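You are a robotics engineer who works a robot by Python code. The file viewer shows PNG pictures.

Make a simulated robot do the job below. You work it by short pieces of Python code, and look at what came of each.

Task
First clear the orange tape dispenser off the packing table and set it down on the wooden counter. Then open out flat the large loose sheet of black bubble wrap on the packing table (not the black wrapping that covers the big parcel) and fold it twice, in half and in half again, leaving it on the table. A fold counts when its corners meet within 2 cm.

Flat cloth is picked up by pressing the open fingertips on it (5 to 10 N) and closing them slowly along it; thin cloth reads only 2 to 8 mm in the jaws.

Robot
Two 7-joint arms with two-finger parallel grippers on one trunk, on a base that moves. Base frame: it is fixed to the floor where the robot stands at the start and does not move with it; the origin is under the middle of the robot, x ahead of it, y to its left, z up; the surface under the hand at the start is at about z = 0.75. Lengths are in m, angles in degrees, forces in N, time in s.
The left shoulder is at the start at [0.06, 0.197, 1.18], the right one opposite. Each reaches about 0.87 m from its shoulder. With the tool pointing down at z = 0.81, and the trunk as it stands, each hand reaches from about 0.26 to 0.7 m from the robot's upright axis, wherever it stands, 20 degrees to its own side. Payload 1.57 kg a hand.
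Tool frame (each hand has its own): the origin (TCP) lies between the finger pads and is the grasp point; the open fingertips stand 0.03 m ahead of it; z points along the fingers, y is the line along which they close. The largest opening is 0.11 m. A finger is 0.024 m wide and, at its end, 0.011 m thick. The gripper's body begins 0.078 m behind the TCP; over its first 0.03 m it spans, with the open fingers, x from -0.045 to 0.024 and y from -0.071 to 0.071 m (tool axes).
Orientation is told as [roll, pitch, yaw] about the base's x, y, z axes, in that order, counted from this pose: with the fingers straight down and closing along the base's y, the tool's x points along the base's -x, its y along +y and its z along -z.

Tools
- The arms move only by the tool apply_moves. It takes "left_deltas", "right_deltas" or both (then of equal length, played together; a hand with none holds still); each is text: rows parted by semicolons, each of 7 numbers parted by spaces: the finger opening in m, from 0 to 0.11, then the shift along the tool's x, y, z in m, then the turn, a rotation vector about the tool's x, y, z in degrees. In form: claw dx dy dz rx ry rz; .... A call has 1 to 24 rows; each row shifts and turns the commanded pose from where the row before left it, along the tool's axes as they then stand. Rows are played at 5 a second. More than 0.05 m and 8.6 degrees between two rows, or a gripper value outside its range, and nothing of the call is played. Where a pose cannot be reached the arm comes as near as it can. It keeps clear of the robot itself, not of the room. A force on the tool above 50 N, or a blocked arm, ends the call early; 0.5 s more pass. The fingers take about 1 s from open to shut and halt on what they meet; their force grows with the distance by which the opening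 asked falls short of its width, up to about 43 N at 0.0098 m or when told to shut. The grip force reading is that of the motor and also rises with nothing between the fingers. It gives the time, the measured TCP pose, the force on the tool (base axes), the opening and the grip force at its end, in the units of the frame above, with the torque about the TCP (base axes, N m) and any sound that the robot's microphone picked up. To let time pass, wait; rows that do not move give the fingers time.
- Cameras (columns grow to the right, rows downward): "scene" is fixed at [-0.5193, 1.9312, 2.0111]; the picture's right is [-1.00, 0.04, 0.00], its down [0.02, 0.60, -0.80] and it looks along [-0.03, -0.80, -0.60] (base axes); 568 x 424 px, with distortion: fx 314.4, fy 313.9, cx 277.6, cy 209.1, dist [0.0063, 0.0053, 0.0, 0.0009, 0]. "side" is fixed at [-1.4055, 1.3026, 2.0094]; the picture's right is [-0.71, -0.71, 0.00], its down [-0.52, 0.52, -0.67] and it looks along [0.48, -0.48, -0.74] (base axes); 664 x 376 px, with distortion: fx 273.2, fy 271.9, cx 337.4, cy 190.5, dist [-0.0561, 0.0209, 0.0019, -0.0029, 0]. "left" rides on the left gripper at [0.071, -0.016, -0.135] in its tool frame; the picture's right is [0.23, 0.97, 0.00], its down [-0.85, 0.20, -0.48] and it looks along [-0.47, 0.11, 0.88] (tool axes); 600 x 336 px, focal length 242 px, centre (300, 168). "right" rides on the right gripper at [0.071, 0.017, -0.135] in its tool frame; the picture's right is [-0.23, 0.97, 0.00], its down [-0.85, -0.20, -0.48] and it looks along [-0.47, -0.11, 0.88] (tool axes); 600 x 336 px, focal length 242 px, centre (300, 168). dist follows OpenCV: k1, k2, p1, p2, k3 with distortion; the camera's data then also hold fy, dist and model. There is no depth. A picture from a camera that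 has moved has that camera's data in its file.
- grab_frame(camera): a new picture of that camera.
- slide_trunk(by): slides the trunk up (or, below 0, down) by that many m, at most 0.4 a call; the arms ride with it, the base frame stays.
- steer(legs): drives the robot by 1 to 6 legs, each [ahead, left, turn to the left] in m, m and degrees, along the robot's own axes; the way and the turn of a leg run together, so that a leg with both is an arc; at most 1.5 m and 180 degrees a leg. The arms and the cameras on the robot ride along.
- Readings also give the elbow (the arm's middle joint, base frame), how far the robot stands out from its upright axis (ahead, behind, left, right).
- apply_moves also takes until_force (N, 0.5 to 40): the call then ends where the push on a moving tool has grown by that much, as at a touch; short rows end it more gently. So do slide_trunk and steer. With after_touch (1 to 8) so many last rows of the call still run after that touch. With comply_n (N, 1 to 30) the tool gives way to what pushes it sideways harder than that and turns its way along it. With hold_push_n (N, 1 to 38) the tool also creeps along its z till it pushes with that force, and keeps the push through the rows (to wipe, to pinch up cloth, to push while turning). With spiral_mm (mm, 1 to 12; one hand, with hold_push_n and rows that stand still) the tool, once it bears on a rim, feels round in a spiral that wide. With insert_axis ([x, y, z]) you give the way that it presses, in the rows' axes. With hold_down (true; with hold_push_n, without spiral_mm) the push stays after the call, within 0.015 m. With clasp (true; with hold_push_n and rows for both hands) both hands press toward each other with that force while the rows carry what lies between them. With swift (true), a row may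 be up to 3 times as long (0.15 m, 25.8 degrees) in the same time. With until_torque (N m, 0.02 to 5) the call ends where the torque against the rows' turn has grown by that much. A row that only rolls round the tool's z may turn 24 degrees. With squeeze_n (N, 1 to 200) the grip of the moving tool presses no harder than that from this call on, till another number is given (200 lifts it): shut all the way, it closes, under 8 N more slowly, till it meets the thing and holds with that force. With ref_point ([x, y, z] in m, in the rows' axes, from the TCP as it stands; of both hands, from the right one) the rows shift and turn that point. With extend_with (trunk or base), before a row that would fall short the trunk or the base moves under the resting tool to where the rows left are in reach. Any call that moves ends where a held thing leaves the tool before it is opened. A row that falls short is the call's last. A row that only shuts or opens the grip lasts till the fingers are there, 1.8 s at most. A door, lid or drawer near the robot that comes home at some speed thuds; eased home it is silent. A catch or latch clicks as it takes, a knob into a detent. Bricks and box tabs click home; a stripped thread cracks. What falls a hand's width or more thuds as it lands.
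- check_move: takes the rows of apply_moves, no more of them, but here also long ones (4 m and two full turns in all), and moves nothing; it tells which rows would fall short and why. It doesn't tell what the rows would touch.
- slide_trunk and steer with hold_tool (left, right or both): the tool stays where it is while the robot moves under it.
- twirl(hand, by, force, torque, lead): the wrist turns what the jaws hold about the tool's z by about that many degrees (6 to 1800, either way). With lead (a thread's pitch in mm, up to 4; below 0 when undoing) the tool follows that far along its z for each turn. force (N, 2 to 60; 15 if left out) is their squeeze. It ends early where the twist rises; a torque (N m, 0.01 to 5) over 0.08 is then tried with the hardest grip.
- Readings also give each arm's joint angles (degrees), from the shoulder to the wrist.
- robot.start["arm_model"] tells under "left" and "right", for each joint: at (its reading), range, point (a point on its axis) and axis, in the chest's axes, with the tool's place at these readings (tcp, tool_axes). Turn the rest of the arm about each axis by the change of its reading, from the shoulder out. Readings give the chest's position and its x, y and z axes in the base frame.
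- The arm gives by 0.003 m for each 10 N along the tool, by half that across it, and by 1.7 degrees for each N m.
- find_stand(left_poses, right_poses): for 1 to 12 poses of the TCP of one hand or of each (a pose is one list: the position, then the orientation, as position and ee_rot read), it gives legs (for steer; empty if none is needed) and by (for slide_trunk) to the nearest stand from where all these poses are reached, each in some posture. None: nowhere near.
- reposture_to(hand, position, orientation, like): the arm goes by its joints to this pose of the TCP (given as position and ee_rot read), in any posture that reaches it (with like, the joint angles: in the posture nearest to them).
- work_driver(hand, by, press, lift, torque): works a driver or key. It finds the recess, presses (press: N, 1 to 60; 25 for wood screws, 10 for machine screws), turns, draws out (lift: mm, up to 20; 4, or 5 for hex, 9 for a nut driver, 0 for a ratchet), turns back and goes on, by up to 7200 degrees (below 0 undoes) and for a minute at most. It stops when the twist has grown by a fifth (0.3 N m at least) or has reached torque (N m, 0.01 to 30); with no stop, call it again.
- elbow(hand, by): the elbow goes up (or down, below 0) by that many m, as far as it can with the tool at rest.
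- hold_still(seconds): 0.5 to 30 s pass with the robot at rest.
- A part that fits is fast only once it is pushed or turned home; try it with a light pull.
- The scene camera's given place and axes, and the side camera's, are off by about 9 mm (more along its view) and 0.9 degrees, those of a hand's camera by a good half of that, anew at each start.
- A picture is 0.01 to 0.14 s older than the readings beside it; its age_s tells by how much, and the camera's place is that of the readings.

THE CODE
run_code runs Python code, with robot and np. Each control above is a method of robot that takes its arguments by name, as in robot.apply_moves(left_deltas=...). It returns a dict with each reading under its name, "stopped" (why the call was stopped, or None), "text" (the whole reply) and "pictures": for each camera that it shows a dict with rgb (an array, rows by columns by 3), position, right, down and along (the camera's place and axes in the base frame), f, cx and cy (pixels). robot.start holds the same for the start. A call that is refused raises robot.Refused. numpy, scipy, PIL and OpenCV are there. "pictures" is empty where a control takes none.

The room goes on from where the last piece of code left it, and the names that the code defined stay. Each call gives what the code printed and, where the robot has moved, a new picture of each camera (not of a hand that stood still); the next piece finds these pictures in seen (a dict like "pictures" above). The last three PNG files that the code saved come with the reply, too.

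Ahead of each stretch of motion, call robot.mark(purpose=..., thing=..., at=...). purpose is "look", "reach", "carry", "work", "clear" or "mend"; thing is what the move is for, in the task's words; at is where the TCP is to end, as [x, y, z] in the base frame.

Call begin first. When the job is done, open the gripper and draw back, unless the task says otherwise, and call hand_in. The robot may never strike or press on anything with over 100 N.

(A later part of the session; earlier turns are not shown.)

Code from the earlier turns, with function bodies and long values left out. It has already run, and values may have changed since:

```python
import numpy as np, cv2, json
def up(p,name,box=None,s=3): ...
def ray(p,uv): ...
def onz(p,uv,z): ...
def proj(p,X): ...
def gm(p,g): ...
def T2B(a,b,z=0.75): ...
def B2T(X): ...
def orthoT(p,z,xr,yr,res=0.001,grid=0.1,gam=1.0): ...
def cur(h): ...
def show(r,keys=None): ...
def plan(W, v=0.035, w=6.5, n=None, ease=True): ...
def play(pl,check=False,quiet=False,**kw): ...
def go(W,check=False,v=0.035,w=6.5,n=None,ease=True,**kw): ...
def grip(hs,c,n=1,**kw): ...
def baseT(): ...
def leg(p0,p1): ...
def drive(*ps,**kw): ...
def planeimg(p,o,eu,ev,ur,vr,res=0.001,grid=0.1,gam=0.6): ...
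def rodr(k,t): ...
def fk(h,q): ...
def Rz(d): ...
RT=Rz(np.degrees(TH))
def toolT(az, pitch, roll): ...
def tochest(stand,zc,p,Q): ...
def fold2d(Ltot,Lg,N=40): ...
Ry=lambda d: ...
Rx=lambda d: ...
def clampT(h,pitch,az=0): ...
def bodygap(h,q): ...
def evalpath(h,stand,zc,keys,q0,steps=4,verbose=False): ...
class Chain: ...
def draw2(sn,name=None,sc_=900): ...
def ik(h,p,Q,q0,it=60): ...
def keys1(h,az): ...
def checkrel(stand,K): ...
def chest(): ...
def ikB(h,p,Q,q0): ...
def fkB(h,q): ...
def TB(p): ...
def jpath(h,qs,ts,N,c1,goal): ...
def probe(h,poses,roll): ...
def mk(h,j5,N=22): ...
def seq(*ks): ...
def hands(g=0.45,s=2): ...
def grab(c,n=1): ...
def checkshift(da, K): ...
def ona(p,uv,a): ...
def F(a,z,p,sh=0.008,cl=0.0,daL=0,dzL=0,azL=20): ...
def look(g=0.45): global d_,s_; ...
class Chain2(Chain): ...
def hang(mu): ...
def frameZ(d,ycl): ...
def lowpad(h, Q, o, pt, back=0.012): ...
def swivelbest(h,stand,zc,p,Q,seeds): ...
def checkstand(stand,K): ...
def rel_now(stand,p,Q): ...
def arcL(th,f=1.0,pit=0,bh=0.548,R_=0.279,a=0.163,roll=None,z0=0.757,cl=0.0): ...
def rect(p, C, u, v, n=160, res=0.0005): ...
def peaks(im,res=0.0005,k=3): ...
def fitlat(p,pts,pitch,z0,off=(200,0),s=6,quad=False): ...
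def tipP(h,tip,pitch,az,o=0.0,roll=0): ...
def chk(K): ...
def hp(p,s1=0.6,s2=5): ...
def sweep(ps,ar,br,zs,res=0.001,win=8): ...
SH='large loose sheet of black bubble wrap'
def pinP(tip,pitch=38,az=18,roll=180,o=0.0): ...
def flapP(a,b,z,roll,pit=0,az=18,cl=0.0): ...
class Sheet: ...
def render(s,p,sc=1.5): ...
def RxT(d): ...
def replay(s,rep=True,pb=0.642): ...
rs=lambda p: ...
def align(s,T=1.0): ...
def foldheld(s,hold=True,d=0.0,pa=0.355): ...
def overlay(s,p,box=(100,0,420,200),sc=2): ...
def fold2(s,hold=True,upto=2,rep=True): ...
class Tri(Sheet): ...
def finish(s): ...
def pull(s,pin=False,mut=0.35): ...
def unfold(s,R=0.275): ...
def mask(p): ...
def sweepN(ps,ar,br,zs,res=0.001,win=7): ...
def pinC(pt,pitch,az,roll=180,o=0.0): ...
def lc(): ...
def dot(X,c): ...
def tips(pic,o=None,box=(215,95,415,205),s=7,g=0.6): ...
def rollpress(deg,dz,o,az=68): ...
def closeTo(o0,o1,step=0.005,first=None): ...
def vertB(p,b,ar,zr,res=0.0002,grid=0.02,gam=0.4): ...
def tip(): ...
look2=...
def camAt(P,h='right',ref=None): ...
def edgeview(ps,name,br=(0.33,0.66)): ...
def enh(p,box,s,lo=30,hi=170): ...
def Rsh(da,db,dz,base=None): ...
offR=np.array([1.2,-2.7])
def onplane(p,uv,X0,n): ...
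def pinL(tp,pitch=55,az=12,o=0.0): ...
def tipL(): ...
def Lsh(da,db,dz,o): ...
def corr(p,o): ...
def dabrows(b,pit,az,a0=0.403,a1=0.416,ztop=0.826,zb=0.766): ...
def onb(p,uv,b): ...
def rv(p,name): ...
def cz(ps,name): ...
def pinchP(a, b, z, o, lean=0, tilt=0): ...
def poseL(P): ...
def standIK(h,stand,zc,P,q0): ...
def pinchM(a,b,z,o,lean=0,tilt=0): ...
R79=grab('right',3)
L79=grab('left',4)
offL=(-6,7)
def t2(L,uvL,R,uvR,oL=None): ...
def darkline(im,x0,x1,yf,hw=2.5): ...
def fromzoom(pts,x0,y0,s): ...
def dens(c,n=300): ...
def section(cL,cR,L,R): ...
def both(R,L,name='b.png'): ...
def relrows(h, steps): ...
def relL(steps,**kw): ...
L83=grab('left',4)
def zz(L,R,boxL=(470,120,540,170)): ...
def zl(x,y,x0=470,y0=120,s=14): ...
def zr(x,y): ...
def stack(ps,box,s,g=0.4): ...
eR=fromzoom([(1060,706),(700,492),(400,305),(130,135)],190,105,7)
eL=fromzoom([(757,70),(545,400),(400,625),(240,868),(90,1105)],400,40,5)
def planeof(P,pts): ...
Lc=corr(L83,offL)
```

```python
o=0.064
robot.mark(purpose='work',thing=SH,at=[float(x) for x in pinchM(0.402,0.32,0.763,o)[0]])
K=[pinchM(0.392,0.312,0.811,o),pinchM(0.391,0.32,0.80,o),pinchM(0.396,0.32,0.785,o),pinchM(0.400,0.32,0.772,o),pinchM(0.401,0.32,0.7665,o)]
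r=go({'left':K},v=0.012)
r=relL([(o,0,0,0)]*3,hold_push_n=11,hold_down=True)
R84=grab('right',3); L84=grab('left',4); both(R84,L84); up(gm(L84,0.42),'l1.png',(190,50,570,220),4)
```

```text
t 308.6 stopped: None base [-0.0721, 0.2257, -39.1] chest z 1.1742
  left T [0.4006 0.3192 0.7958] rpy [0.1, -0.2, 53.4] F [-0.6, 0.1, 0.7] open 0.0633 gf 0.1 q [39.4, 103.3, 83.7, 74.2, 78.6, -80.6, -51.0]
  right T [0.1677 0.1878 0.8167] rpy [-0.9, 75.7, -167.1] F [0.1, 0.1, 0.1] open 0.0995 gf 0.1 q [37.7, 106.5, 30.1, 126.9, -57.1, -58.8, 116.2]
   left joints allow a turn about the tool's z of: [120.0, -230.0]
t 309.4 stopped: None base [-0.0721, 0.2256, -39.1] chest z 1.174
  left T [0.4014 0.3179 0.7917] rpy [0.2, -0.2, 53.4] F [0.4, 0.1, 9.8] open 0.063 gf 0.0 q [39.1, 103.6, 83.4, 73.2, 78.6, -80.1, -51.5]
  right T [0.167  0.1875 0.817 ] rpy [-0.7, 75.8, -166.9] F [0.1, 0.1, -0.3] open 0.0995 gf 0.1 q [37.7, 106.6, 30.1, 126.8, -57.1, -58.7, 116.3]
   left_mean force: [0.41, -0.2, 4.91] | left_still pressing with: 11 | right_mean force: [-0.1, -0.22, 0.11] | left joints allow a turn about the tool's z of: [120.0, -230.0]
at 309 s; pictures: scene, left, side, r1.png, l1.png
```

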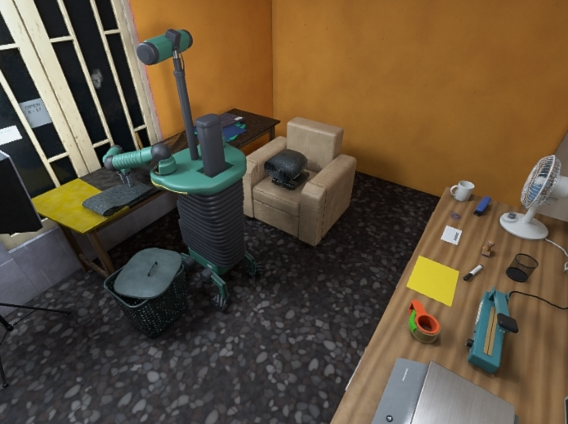

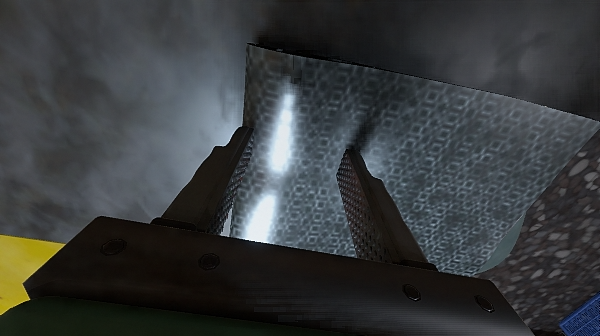

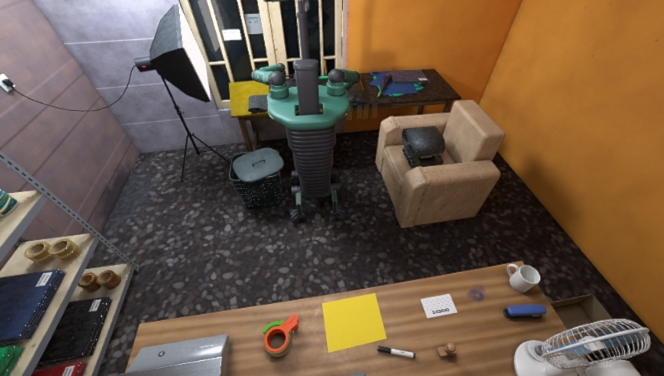

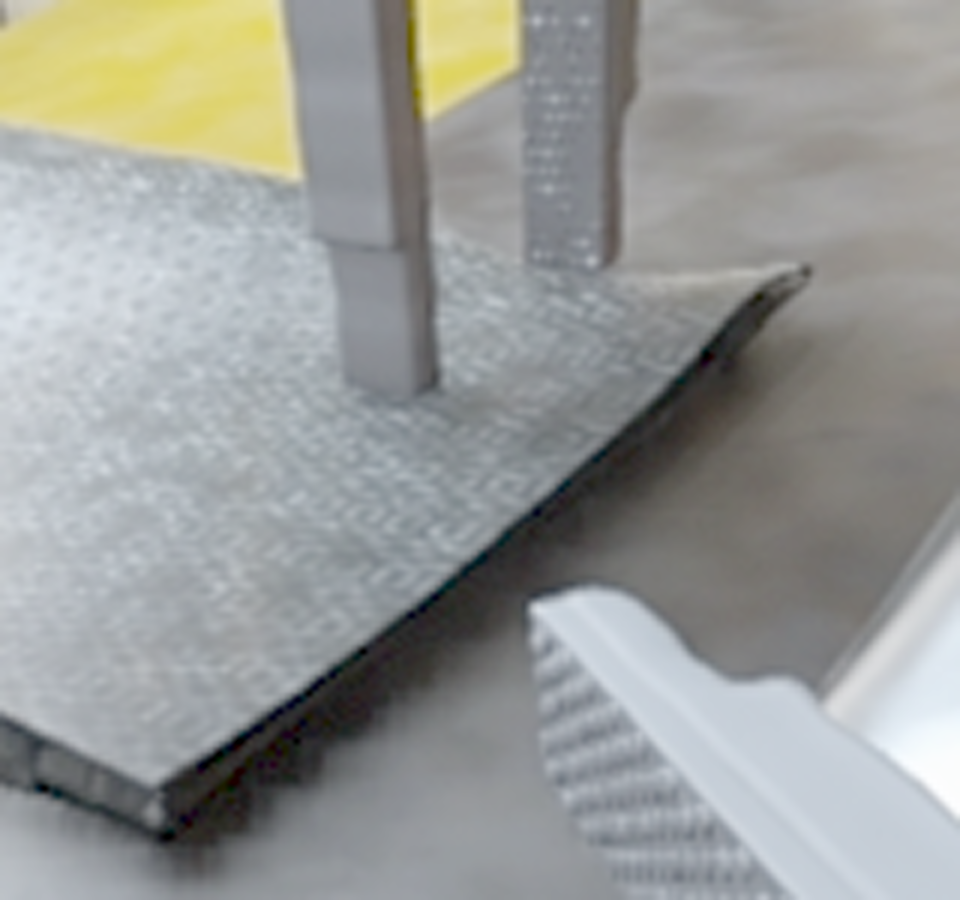

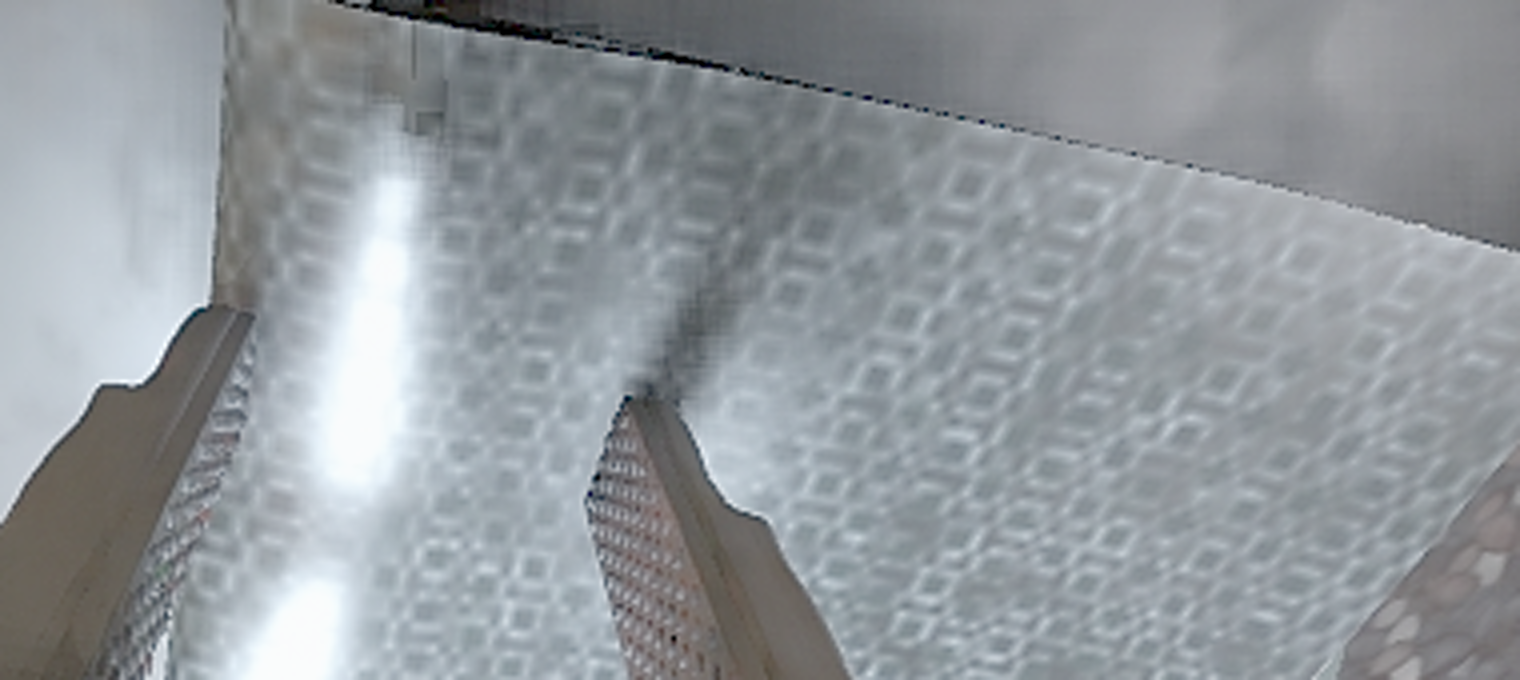

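```python
r=relL([(0.064-0.004*(i+1),-0.002,0,0) for i in range(6)],hold_push_n=11,hold_down=True)
R85=grab('right',3); L85=grab('left',4); both(R85,L85); up(gm(L85,0.42),'l1.png',(190,20,600,220),4)
```

```text
t 311.0 stopped: None base [-0.0721, 0.2257, -39.1] chest z 1.1738
  left T [0.3915 0.3181 0.7933] rpy [-0.1, -0.1, 53.6] F [0.9, -1.2, 11.7] open 0.0382 gf 0.3 q [41.1, 103.5, 82.7, 77.3, 77.9, -80.1, -49.2]
  right T [0.1669 0.1874 0.817 ] rpy [-0.7, 75.6, -166.8] F [0.7, -0.7, 0.5] open 0.0995 gf 0.0 q [37.7, 106.5, 30.1, 126.8, -57.1, -58.7, 116.3]
   left_still pressing with: 11 | left joints allow a turn about the tool's z of: [120.0, -230.0]
at 311 s; pictures: scene, left, side, r1.png, l1.png
```

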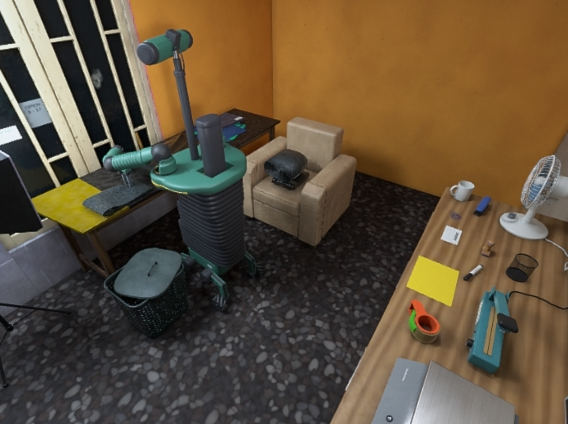

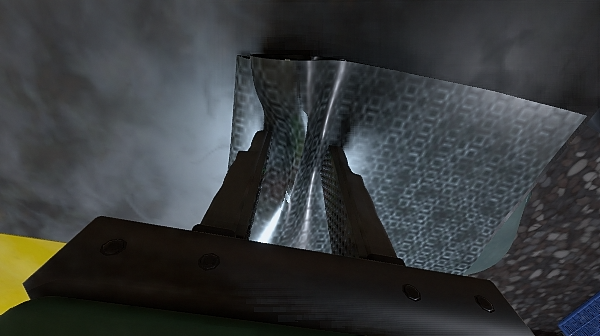

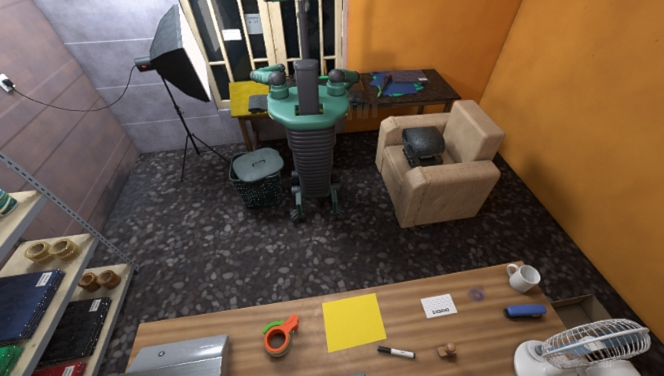

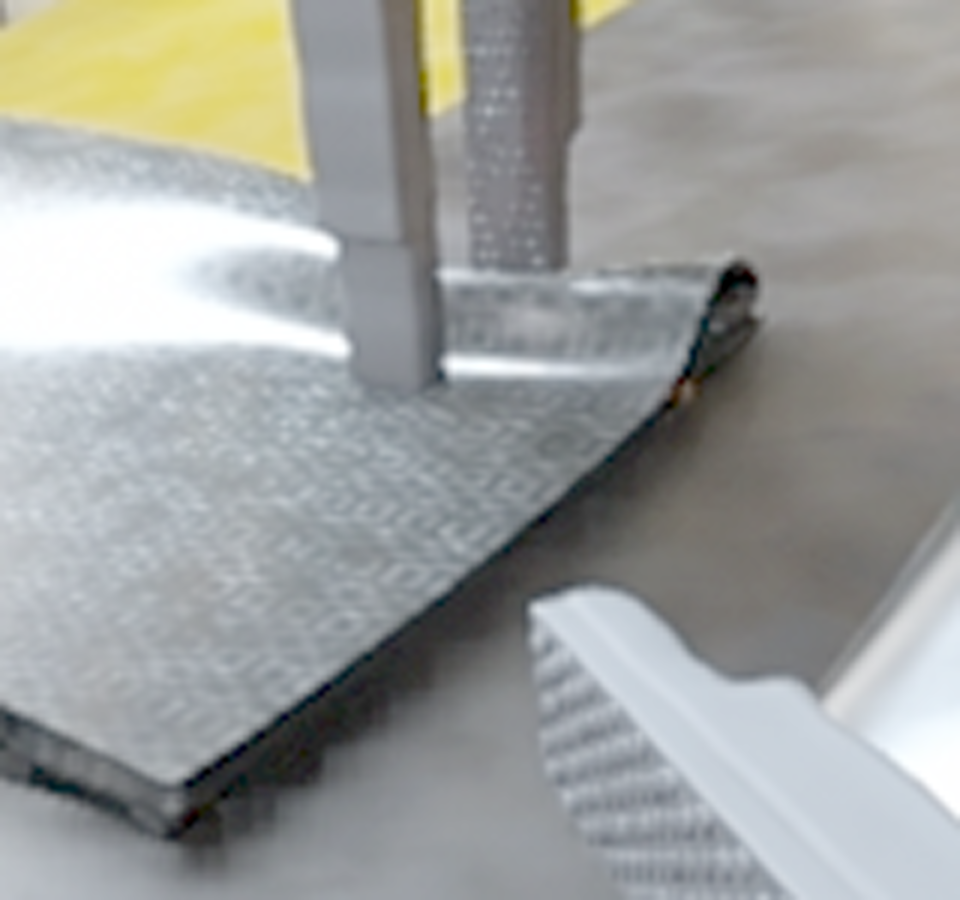

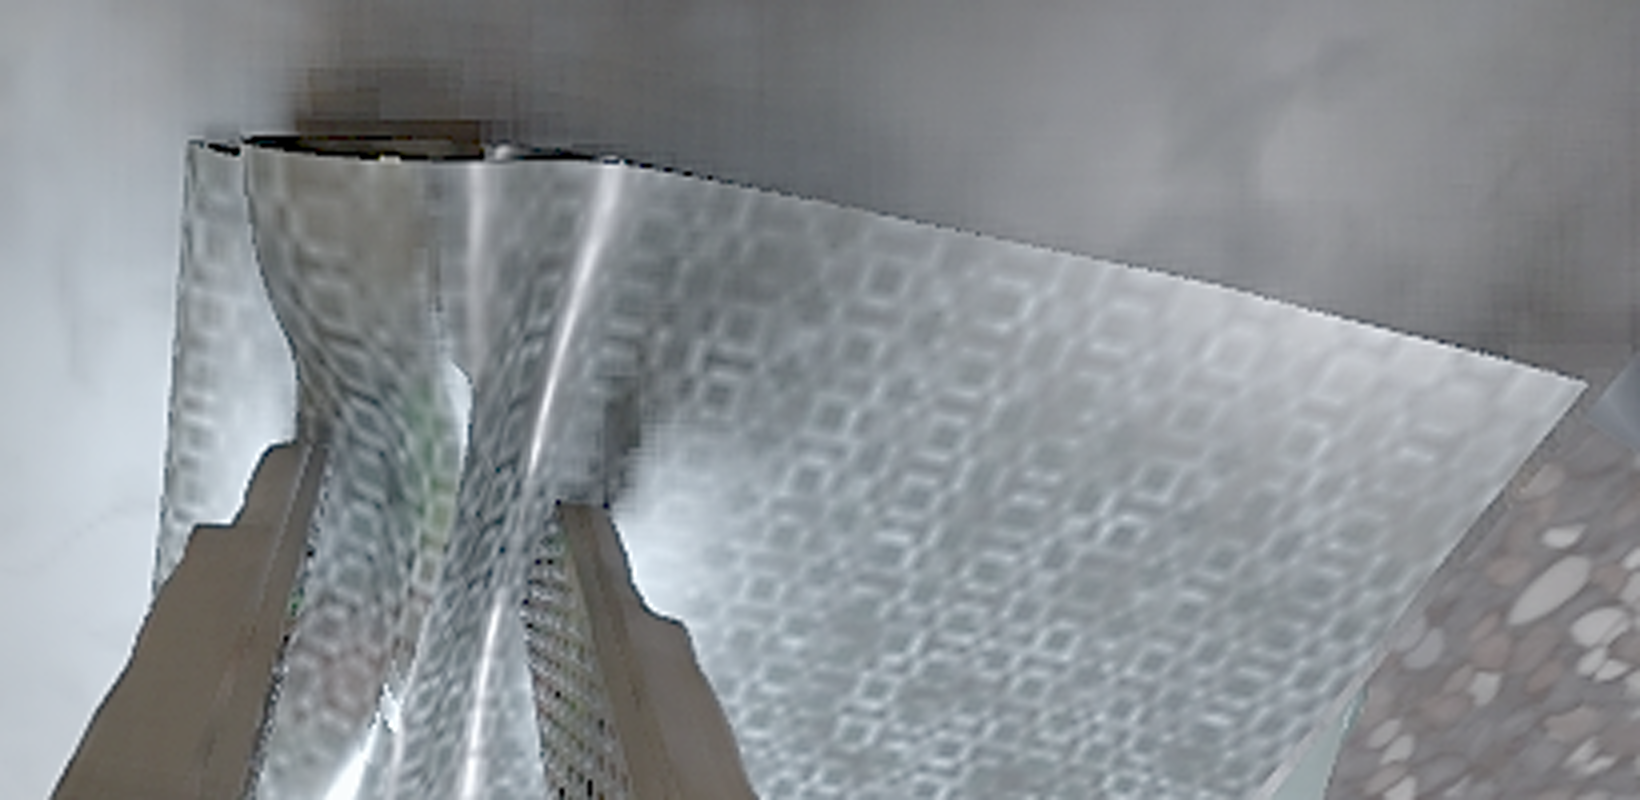

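```python
r=relL([(0.040+0.006*(i+1),0.003,0,0) for i in range(4)],hold_push_n=5)
robot.mark(purpose='clear',thing=SH,at=[float(x) for x in pinchM(0.40,0.322,0.812,0.064)[0]])
p,Q=cur('left'); t=B2T(p)
r=go({'left':[pinchM(t[0],t[1],0.775,0.064),pinchM(t[0]-0.002,t[1]+0.002,0.812,0.064)]},v=0.014)
R86=grab('right',3); L86=grab('left',4); both(R86,L86); up(gm(L86,0.42),'l1.png',(190,20,600,220),4)
```

```text
t 312.3 stopped: None base [-0.0721, 0.2257, -39.1] chest z 1.1738
  left T [0.4011 0.3202 0.7916] rpy [0.4, 0.1, 53.5] F [-1.4, 1.4, 5.6] open 0.0617 gf 1.0 q [39.1, 103.4, 83.3, 73.1, 79.2, -80.0, -51.7]
  right T [0.1671 0.1876 0.817 ] rpy [-0.8, 75.6, -167.0] F [0.5, -0.3, -0.8] open 0.0995 gf 0.1 q [37.7, 106.5, 30.1, 126.9, -57.1, -58.7, 116.3]
   left joints allow a turn about the tool's z of: [120.0, -230.0]
t 313.9 stopped: None base [-0.0721, 0.2257, -39.1] chest z 1.1734
  left T [0.3991 0.3206 0.8406] rpy [-0.4, 0.0, 53.5] F [-0.4, -0.1, -0.2] open 0.0637 gf 0.1 q [41.6, 98.8, 85.3, 79.1, 81.8, -83.4, -48.9]
  right T [0.1677 0.1879 0.8167] rpy [-0.9, 75.6, -167.1] F [0.7, 0.2, 0.8] open 0.0995 gf 0.0 q [37.7, 106.5, 30.1, 126.9, -57.1, -58.8, 116.2]
   left joints allow a turn about the tool's z of: [120.0, -230.0]
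at 314 s; pictures: scene, left, side, r1.png, l1.png
```

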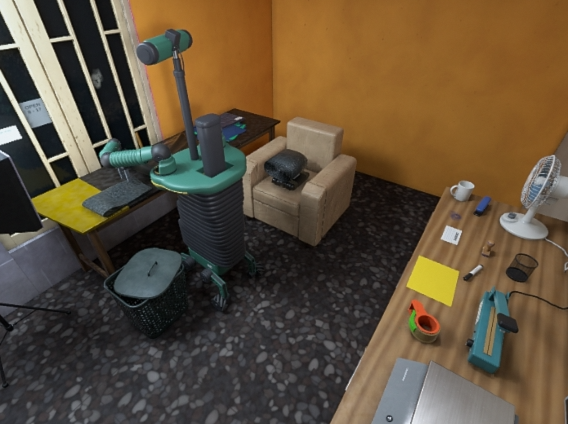

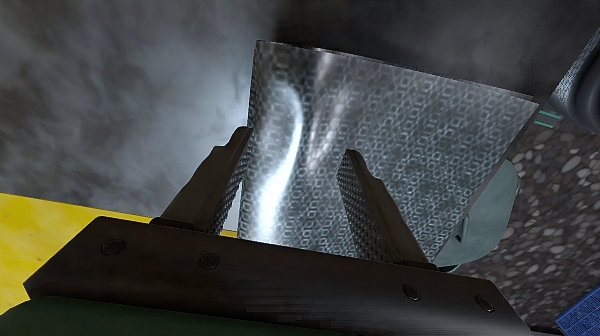

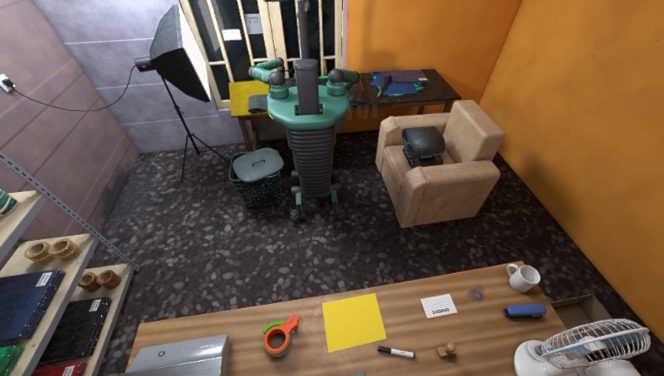

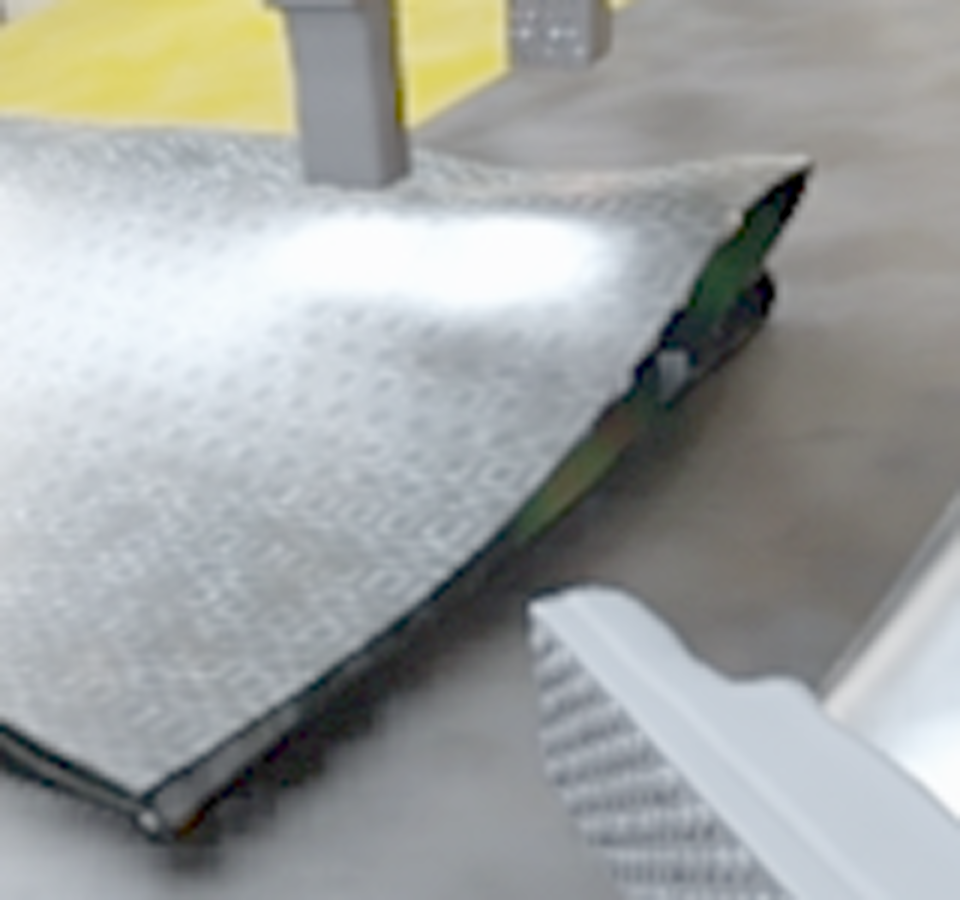

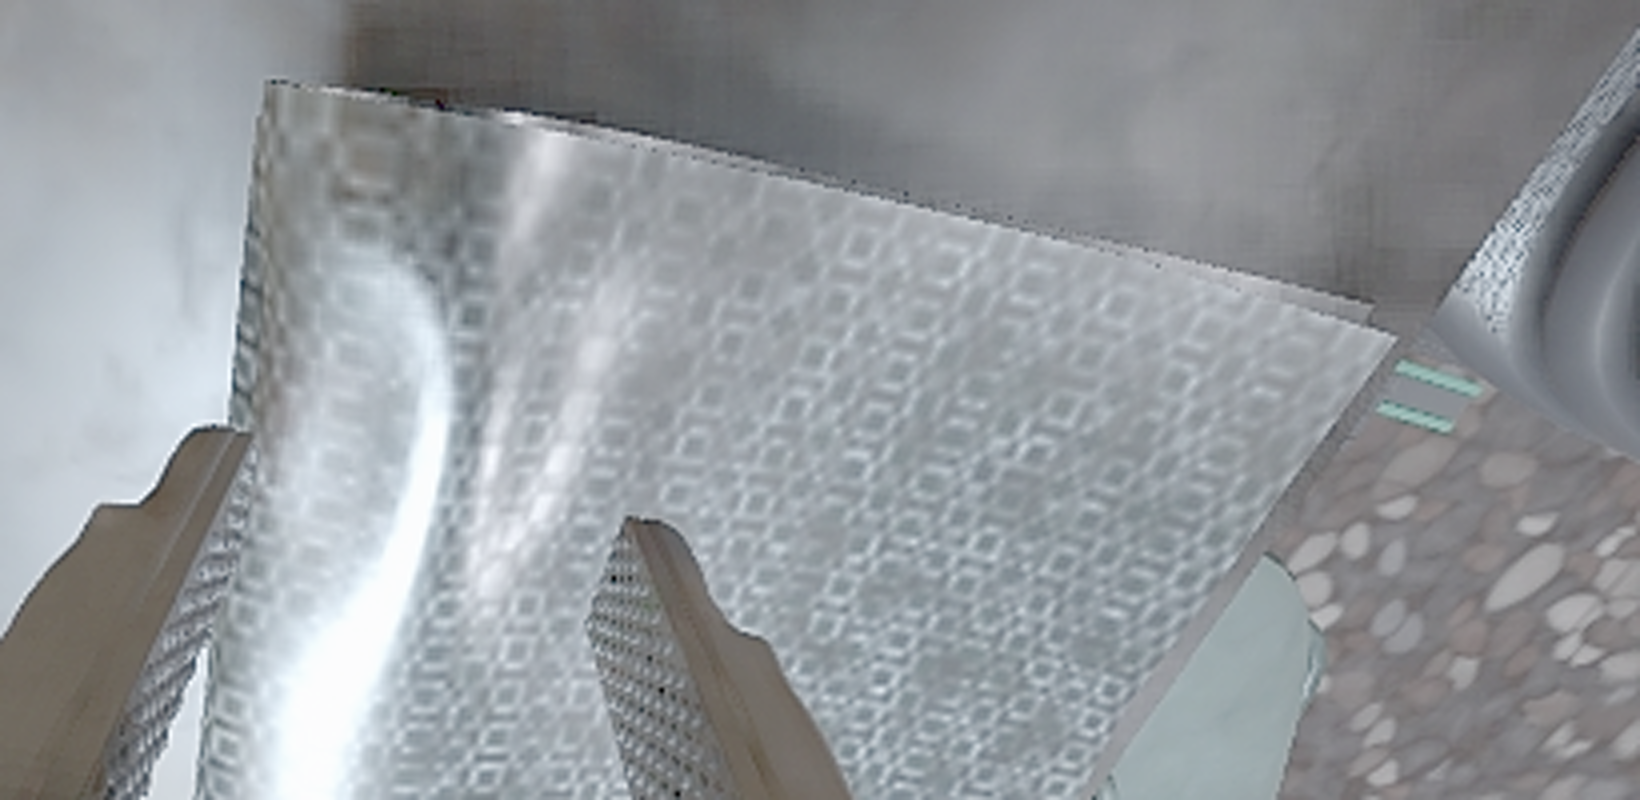

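```python
zz(L86,R86,(495,80,565,130)); up(gm(L86,0.4),'l2.png',(240,25,360,75),12)
```

```text
at 314 s; pictures: r1.png, l1.png, l2.png
```

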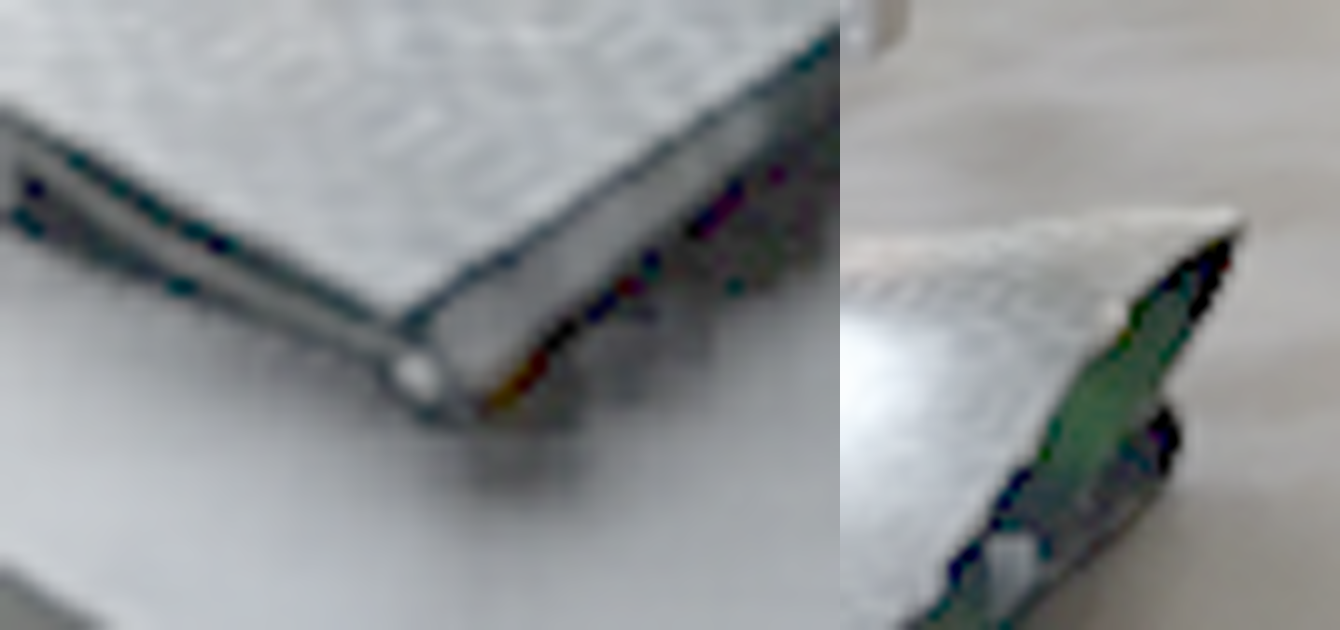

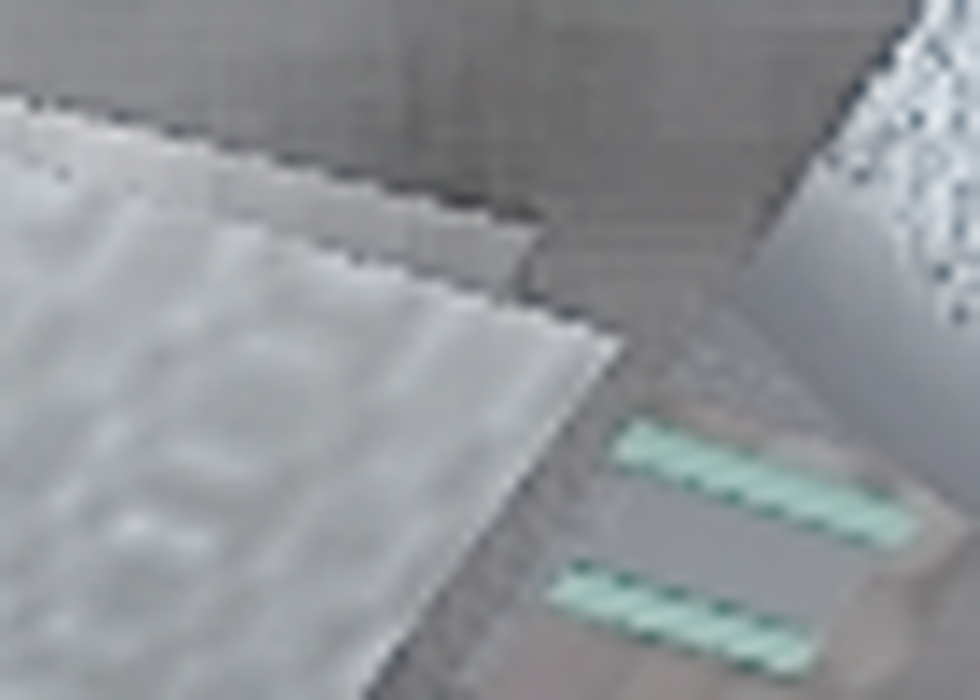

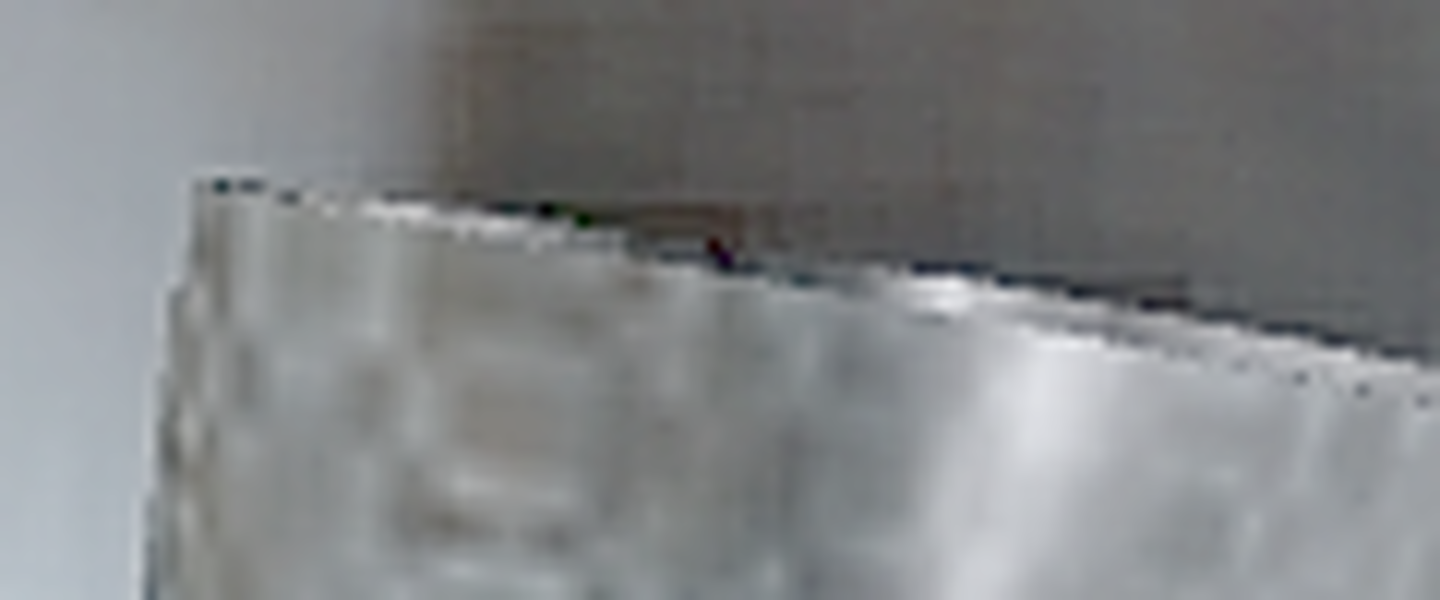

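```python
for nm,ul,ur in [('L4',zl(628,338,495,80),zr(397,325)),('L3',zl(545,226,495,80),zr(478,415)),('up',zl(197,183,240,25,12),zr(1245,220))]:
    print(nm,*t2(L86,ul,R86,ur))
print('L1',B2T(onz(corr(R86,offR),zr(445,430),0.7555)), 'low',B2T(onz(corr(R86,offR),zr(1180,440),0.755)))
up(gm(R86,0.4),'r1.png',(330,30,430,125),12)
up(gm(R86,0.5),'r2.png',(150,15,430,170),5)
```

```text
L4 [0.21   0.2453 0.7744] [0.0004 0.0004]
L3 [0.2116 0.2408 0.7669] [0.0003 0.0003]
up [0.4393 0.2554 0.7875] [0.003 0.003]
L1 [0.21669283 0.25262828 0.7555    ] low [0.44168898 0.26685973 0.755     ]
at 314 s; pictures: r1.png, r2.png
```

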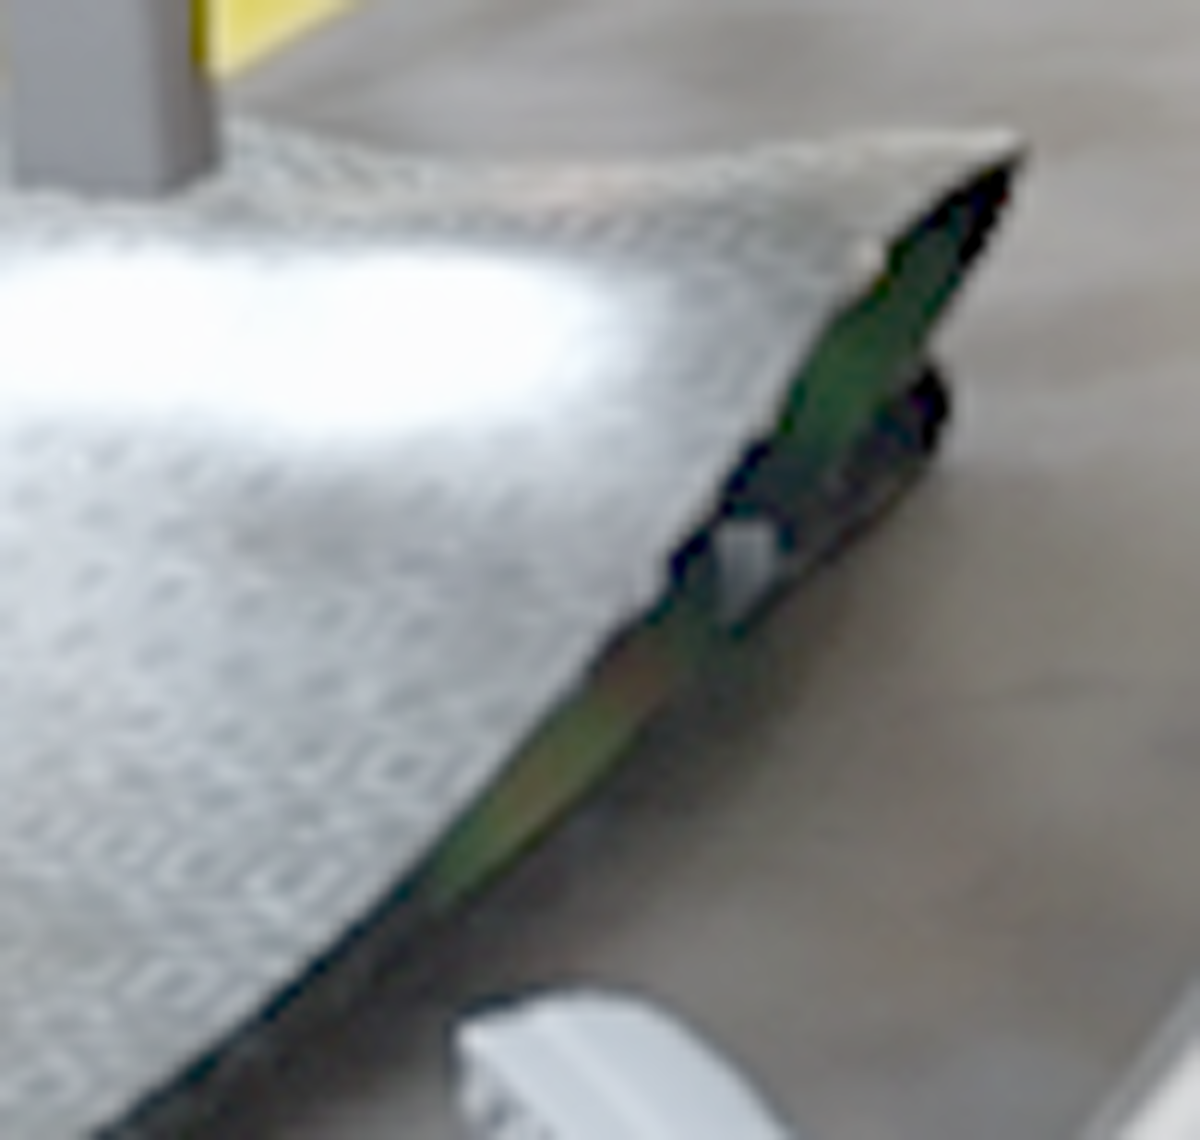

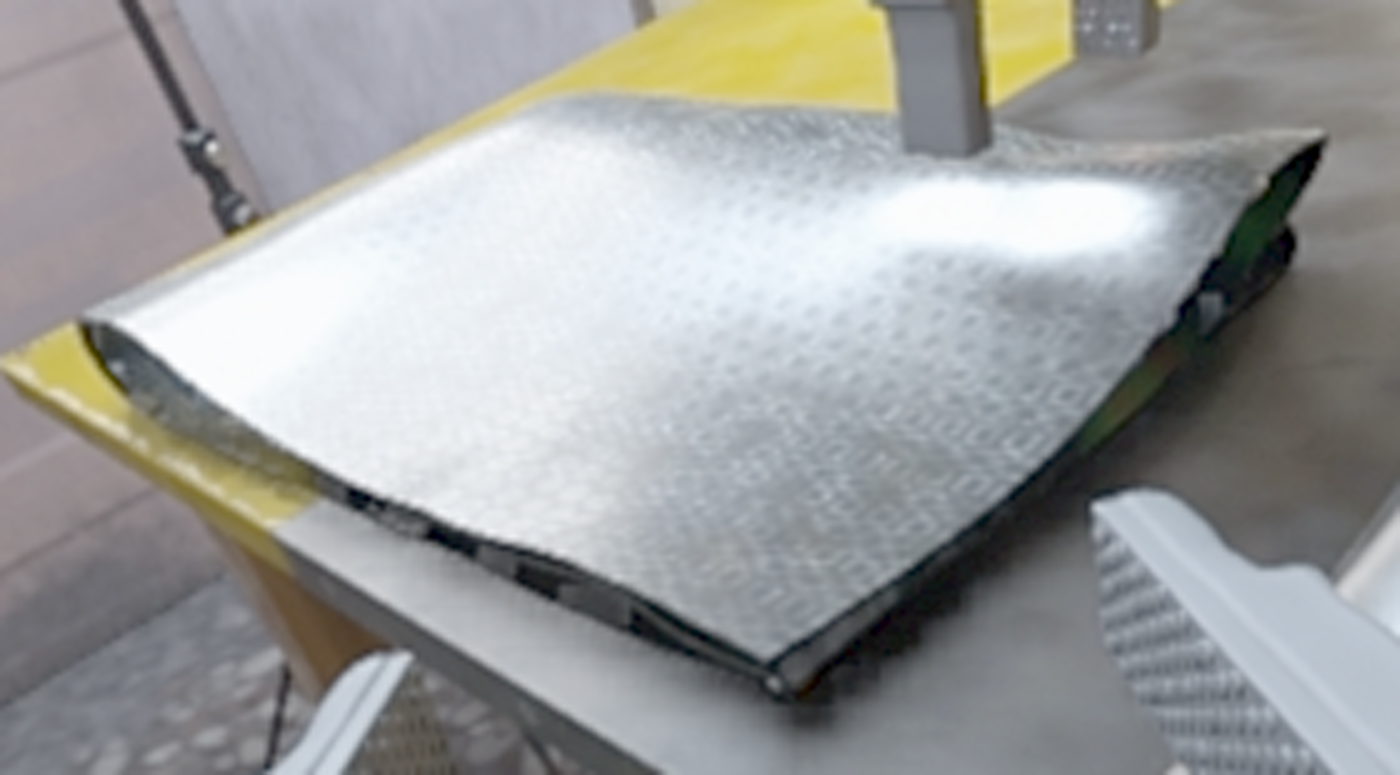

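```python
o=0.064
robot.mark(purpose='work',thing=SH,at=[float(x) for x in pinchM(0.404,0.274,0.763,o)[0]])
K=[pinchM(0.399,0.285,0.806,o),pinchM(0.399,0.274,0.792,o),pinchM(0.4025,0.274,0.776,o),pinchM(0.4035,0.274,0.7665,o)]
r=go({'left':K},v=0.013)
r=relL([(o,0,0,0)]*3,hold_push_n=11,hold_down=True)
R87=grab('right',3); L87=grab('left',4); both(R87,L87); up(gm(L87,0.42),'l1.png',(190,70,600,220),4)
```

```text
t 315.9 stopped: None base [-0.0721, 0.2257, -39.1] chest z 1.1735
  left T [0.4032 0.2746 0.7967] rpy [0.2, -0.1, 53.6] F [-0.6, -0.2, 0.2] open 0.0637 gf 0.1 q [33.7, 103.0, 83.7, 72.2, 79.4, -80.2, -47.1]
  right T [0.1677 0.1876 0.8167] rpy [-0.9, 75.6, -167.1] F [0.0, 1.0, -0.4] open 0.0995 gf 0.0 q [37.7, 106.5, 30.1, 126.9, -57.1, -58.8, 116.2]
   left joints allow a turn about the tool's z of: [120.0, -220.0]
t 316.6 stopped: None base [-0.0721, 0.2256, -39.1] chest z 1.1745
  left T [0.4042 0.2751 0.7908] rpy [0.2, -0.1, 53.6] F [0.6, -0.7, 9.0] open 0.0634 gf 0.0 q [33.3, 103.4, 83.4, 71.3, 79.3, -79.7, -47.5]
  right T [0.1671 0.1873 0.817 ] rpy [-0.8, 75.7, -166.9] F [0.3, 0.3, 0.0] open 0.0995 gf 0.0 q [37.7, 106.6, 30.1, 126.8, -57.1, -58.8, 116.3]
   left_mean force: [0.42, -0.77, 3.1] | left_still pressing with: 11 | right_mean force: [0.26, 0.0, 0.05] | left joints allow a turn about the tool's z of: [120.0, -220.0]
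at 317 s; pictures: scene, left, side, r1.png, l1.png
```

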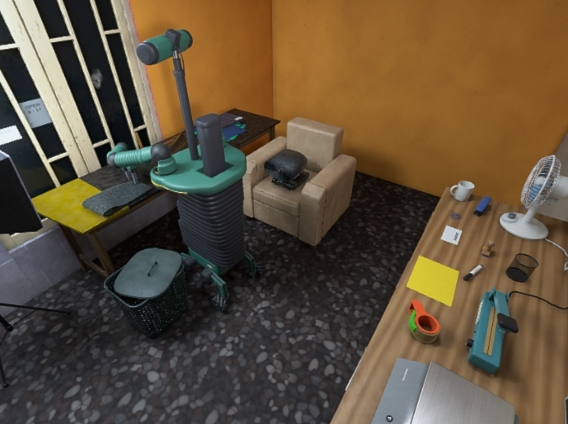

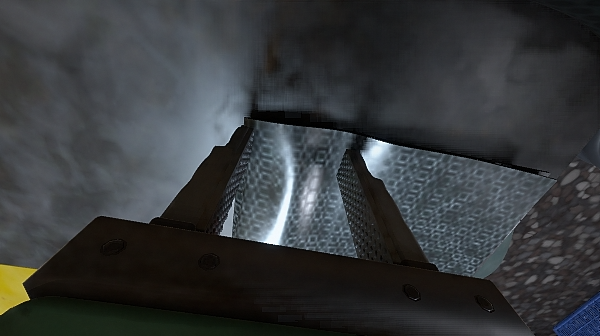

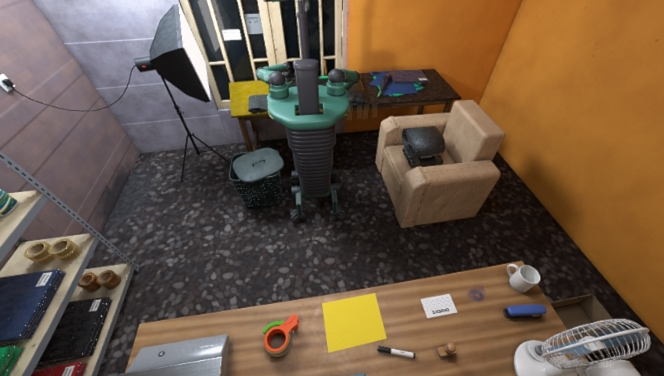

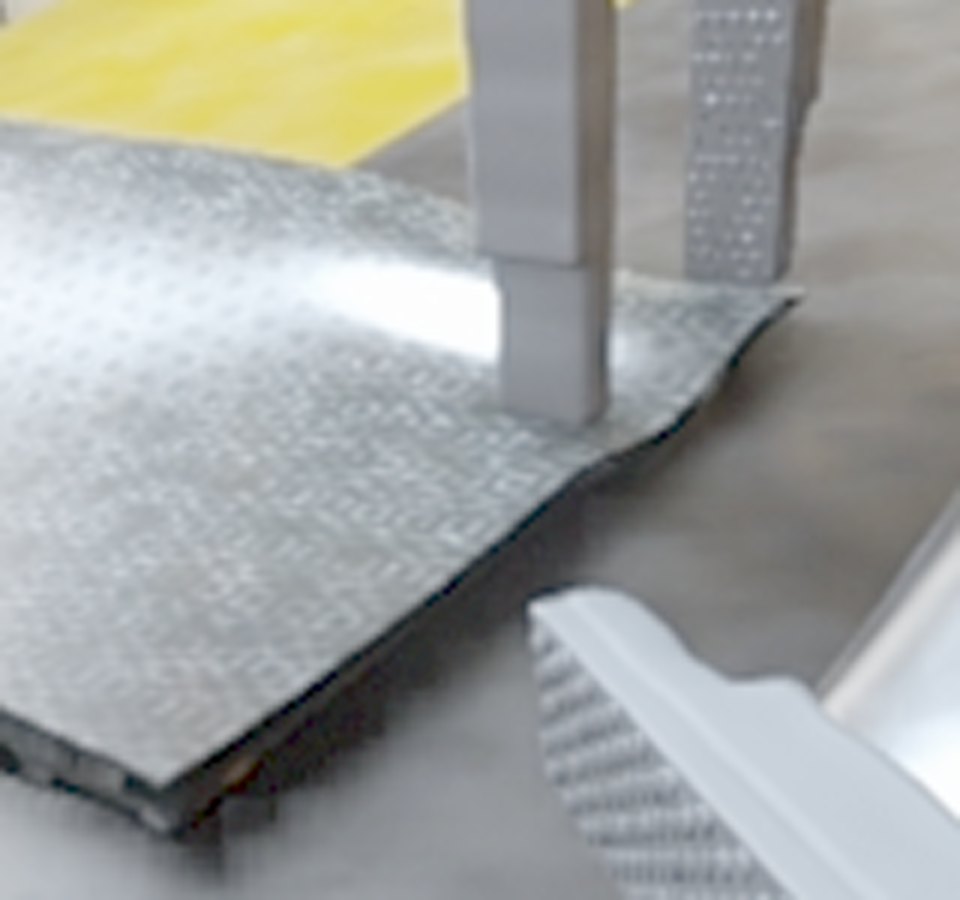

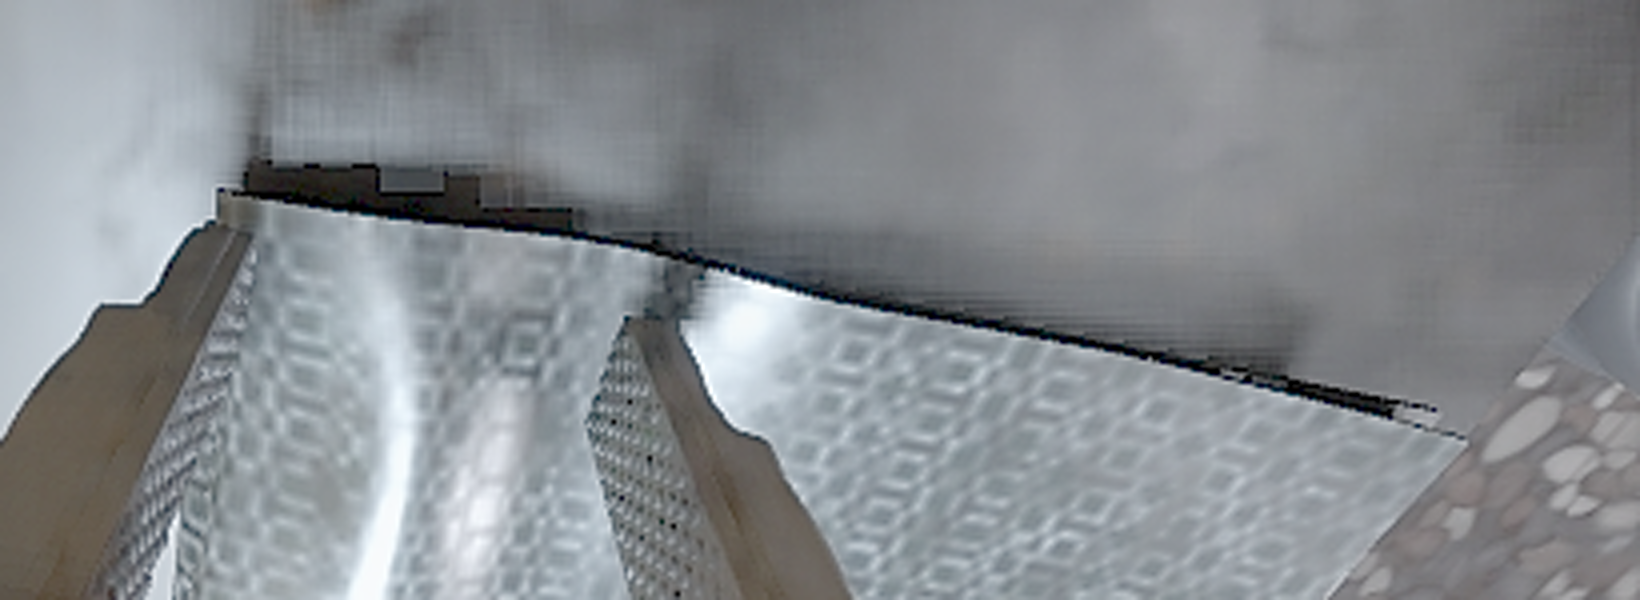

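```python
r=relL([(0.064-0.004*(i+1),-0.002,0,0) for i in range(6)],hold_push_n=11,hold_down=True)
R88=grab('right',3); L88=grab('left',4); both(R88,L88); up(gm(L88,0.42),'l1.png',(190,70,600,220),4)
```

```text
t 318.6 stopped: None base [-0.0722, 0.2257, -39.1] chest z 1.1738
  left T [0.3919 0.275  0.7916] rpy [0.4, 0.0, 53.9] F [0.4, -0.4, 11.8] open 0.0403 gf 0.0 q [35.0, 103.3, 82.7, 74.8, 79.1, -79.9, -45.3]
  right T [0.1673 0.1872 0.8169] rpy [-0.9, 75.8, -167.1] F [-1.2, 0.1, 0.1] open 0.0995 gf 0.1 q [37.7, 106.5, 30.1, 126.8, -57.1, -58.7, 116.3]
   left_still pressing with: 11 | left joints allow a turn about the tool's z of: [120.0, -220.0]
at 319 s; pictures: scene, left, side, r1.png, l1.png
```

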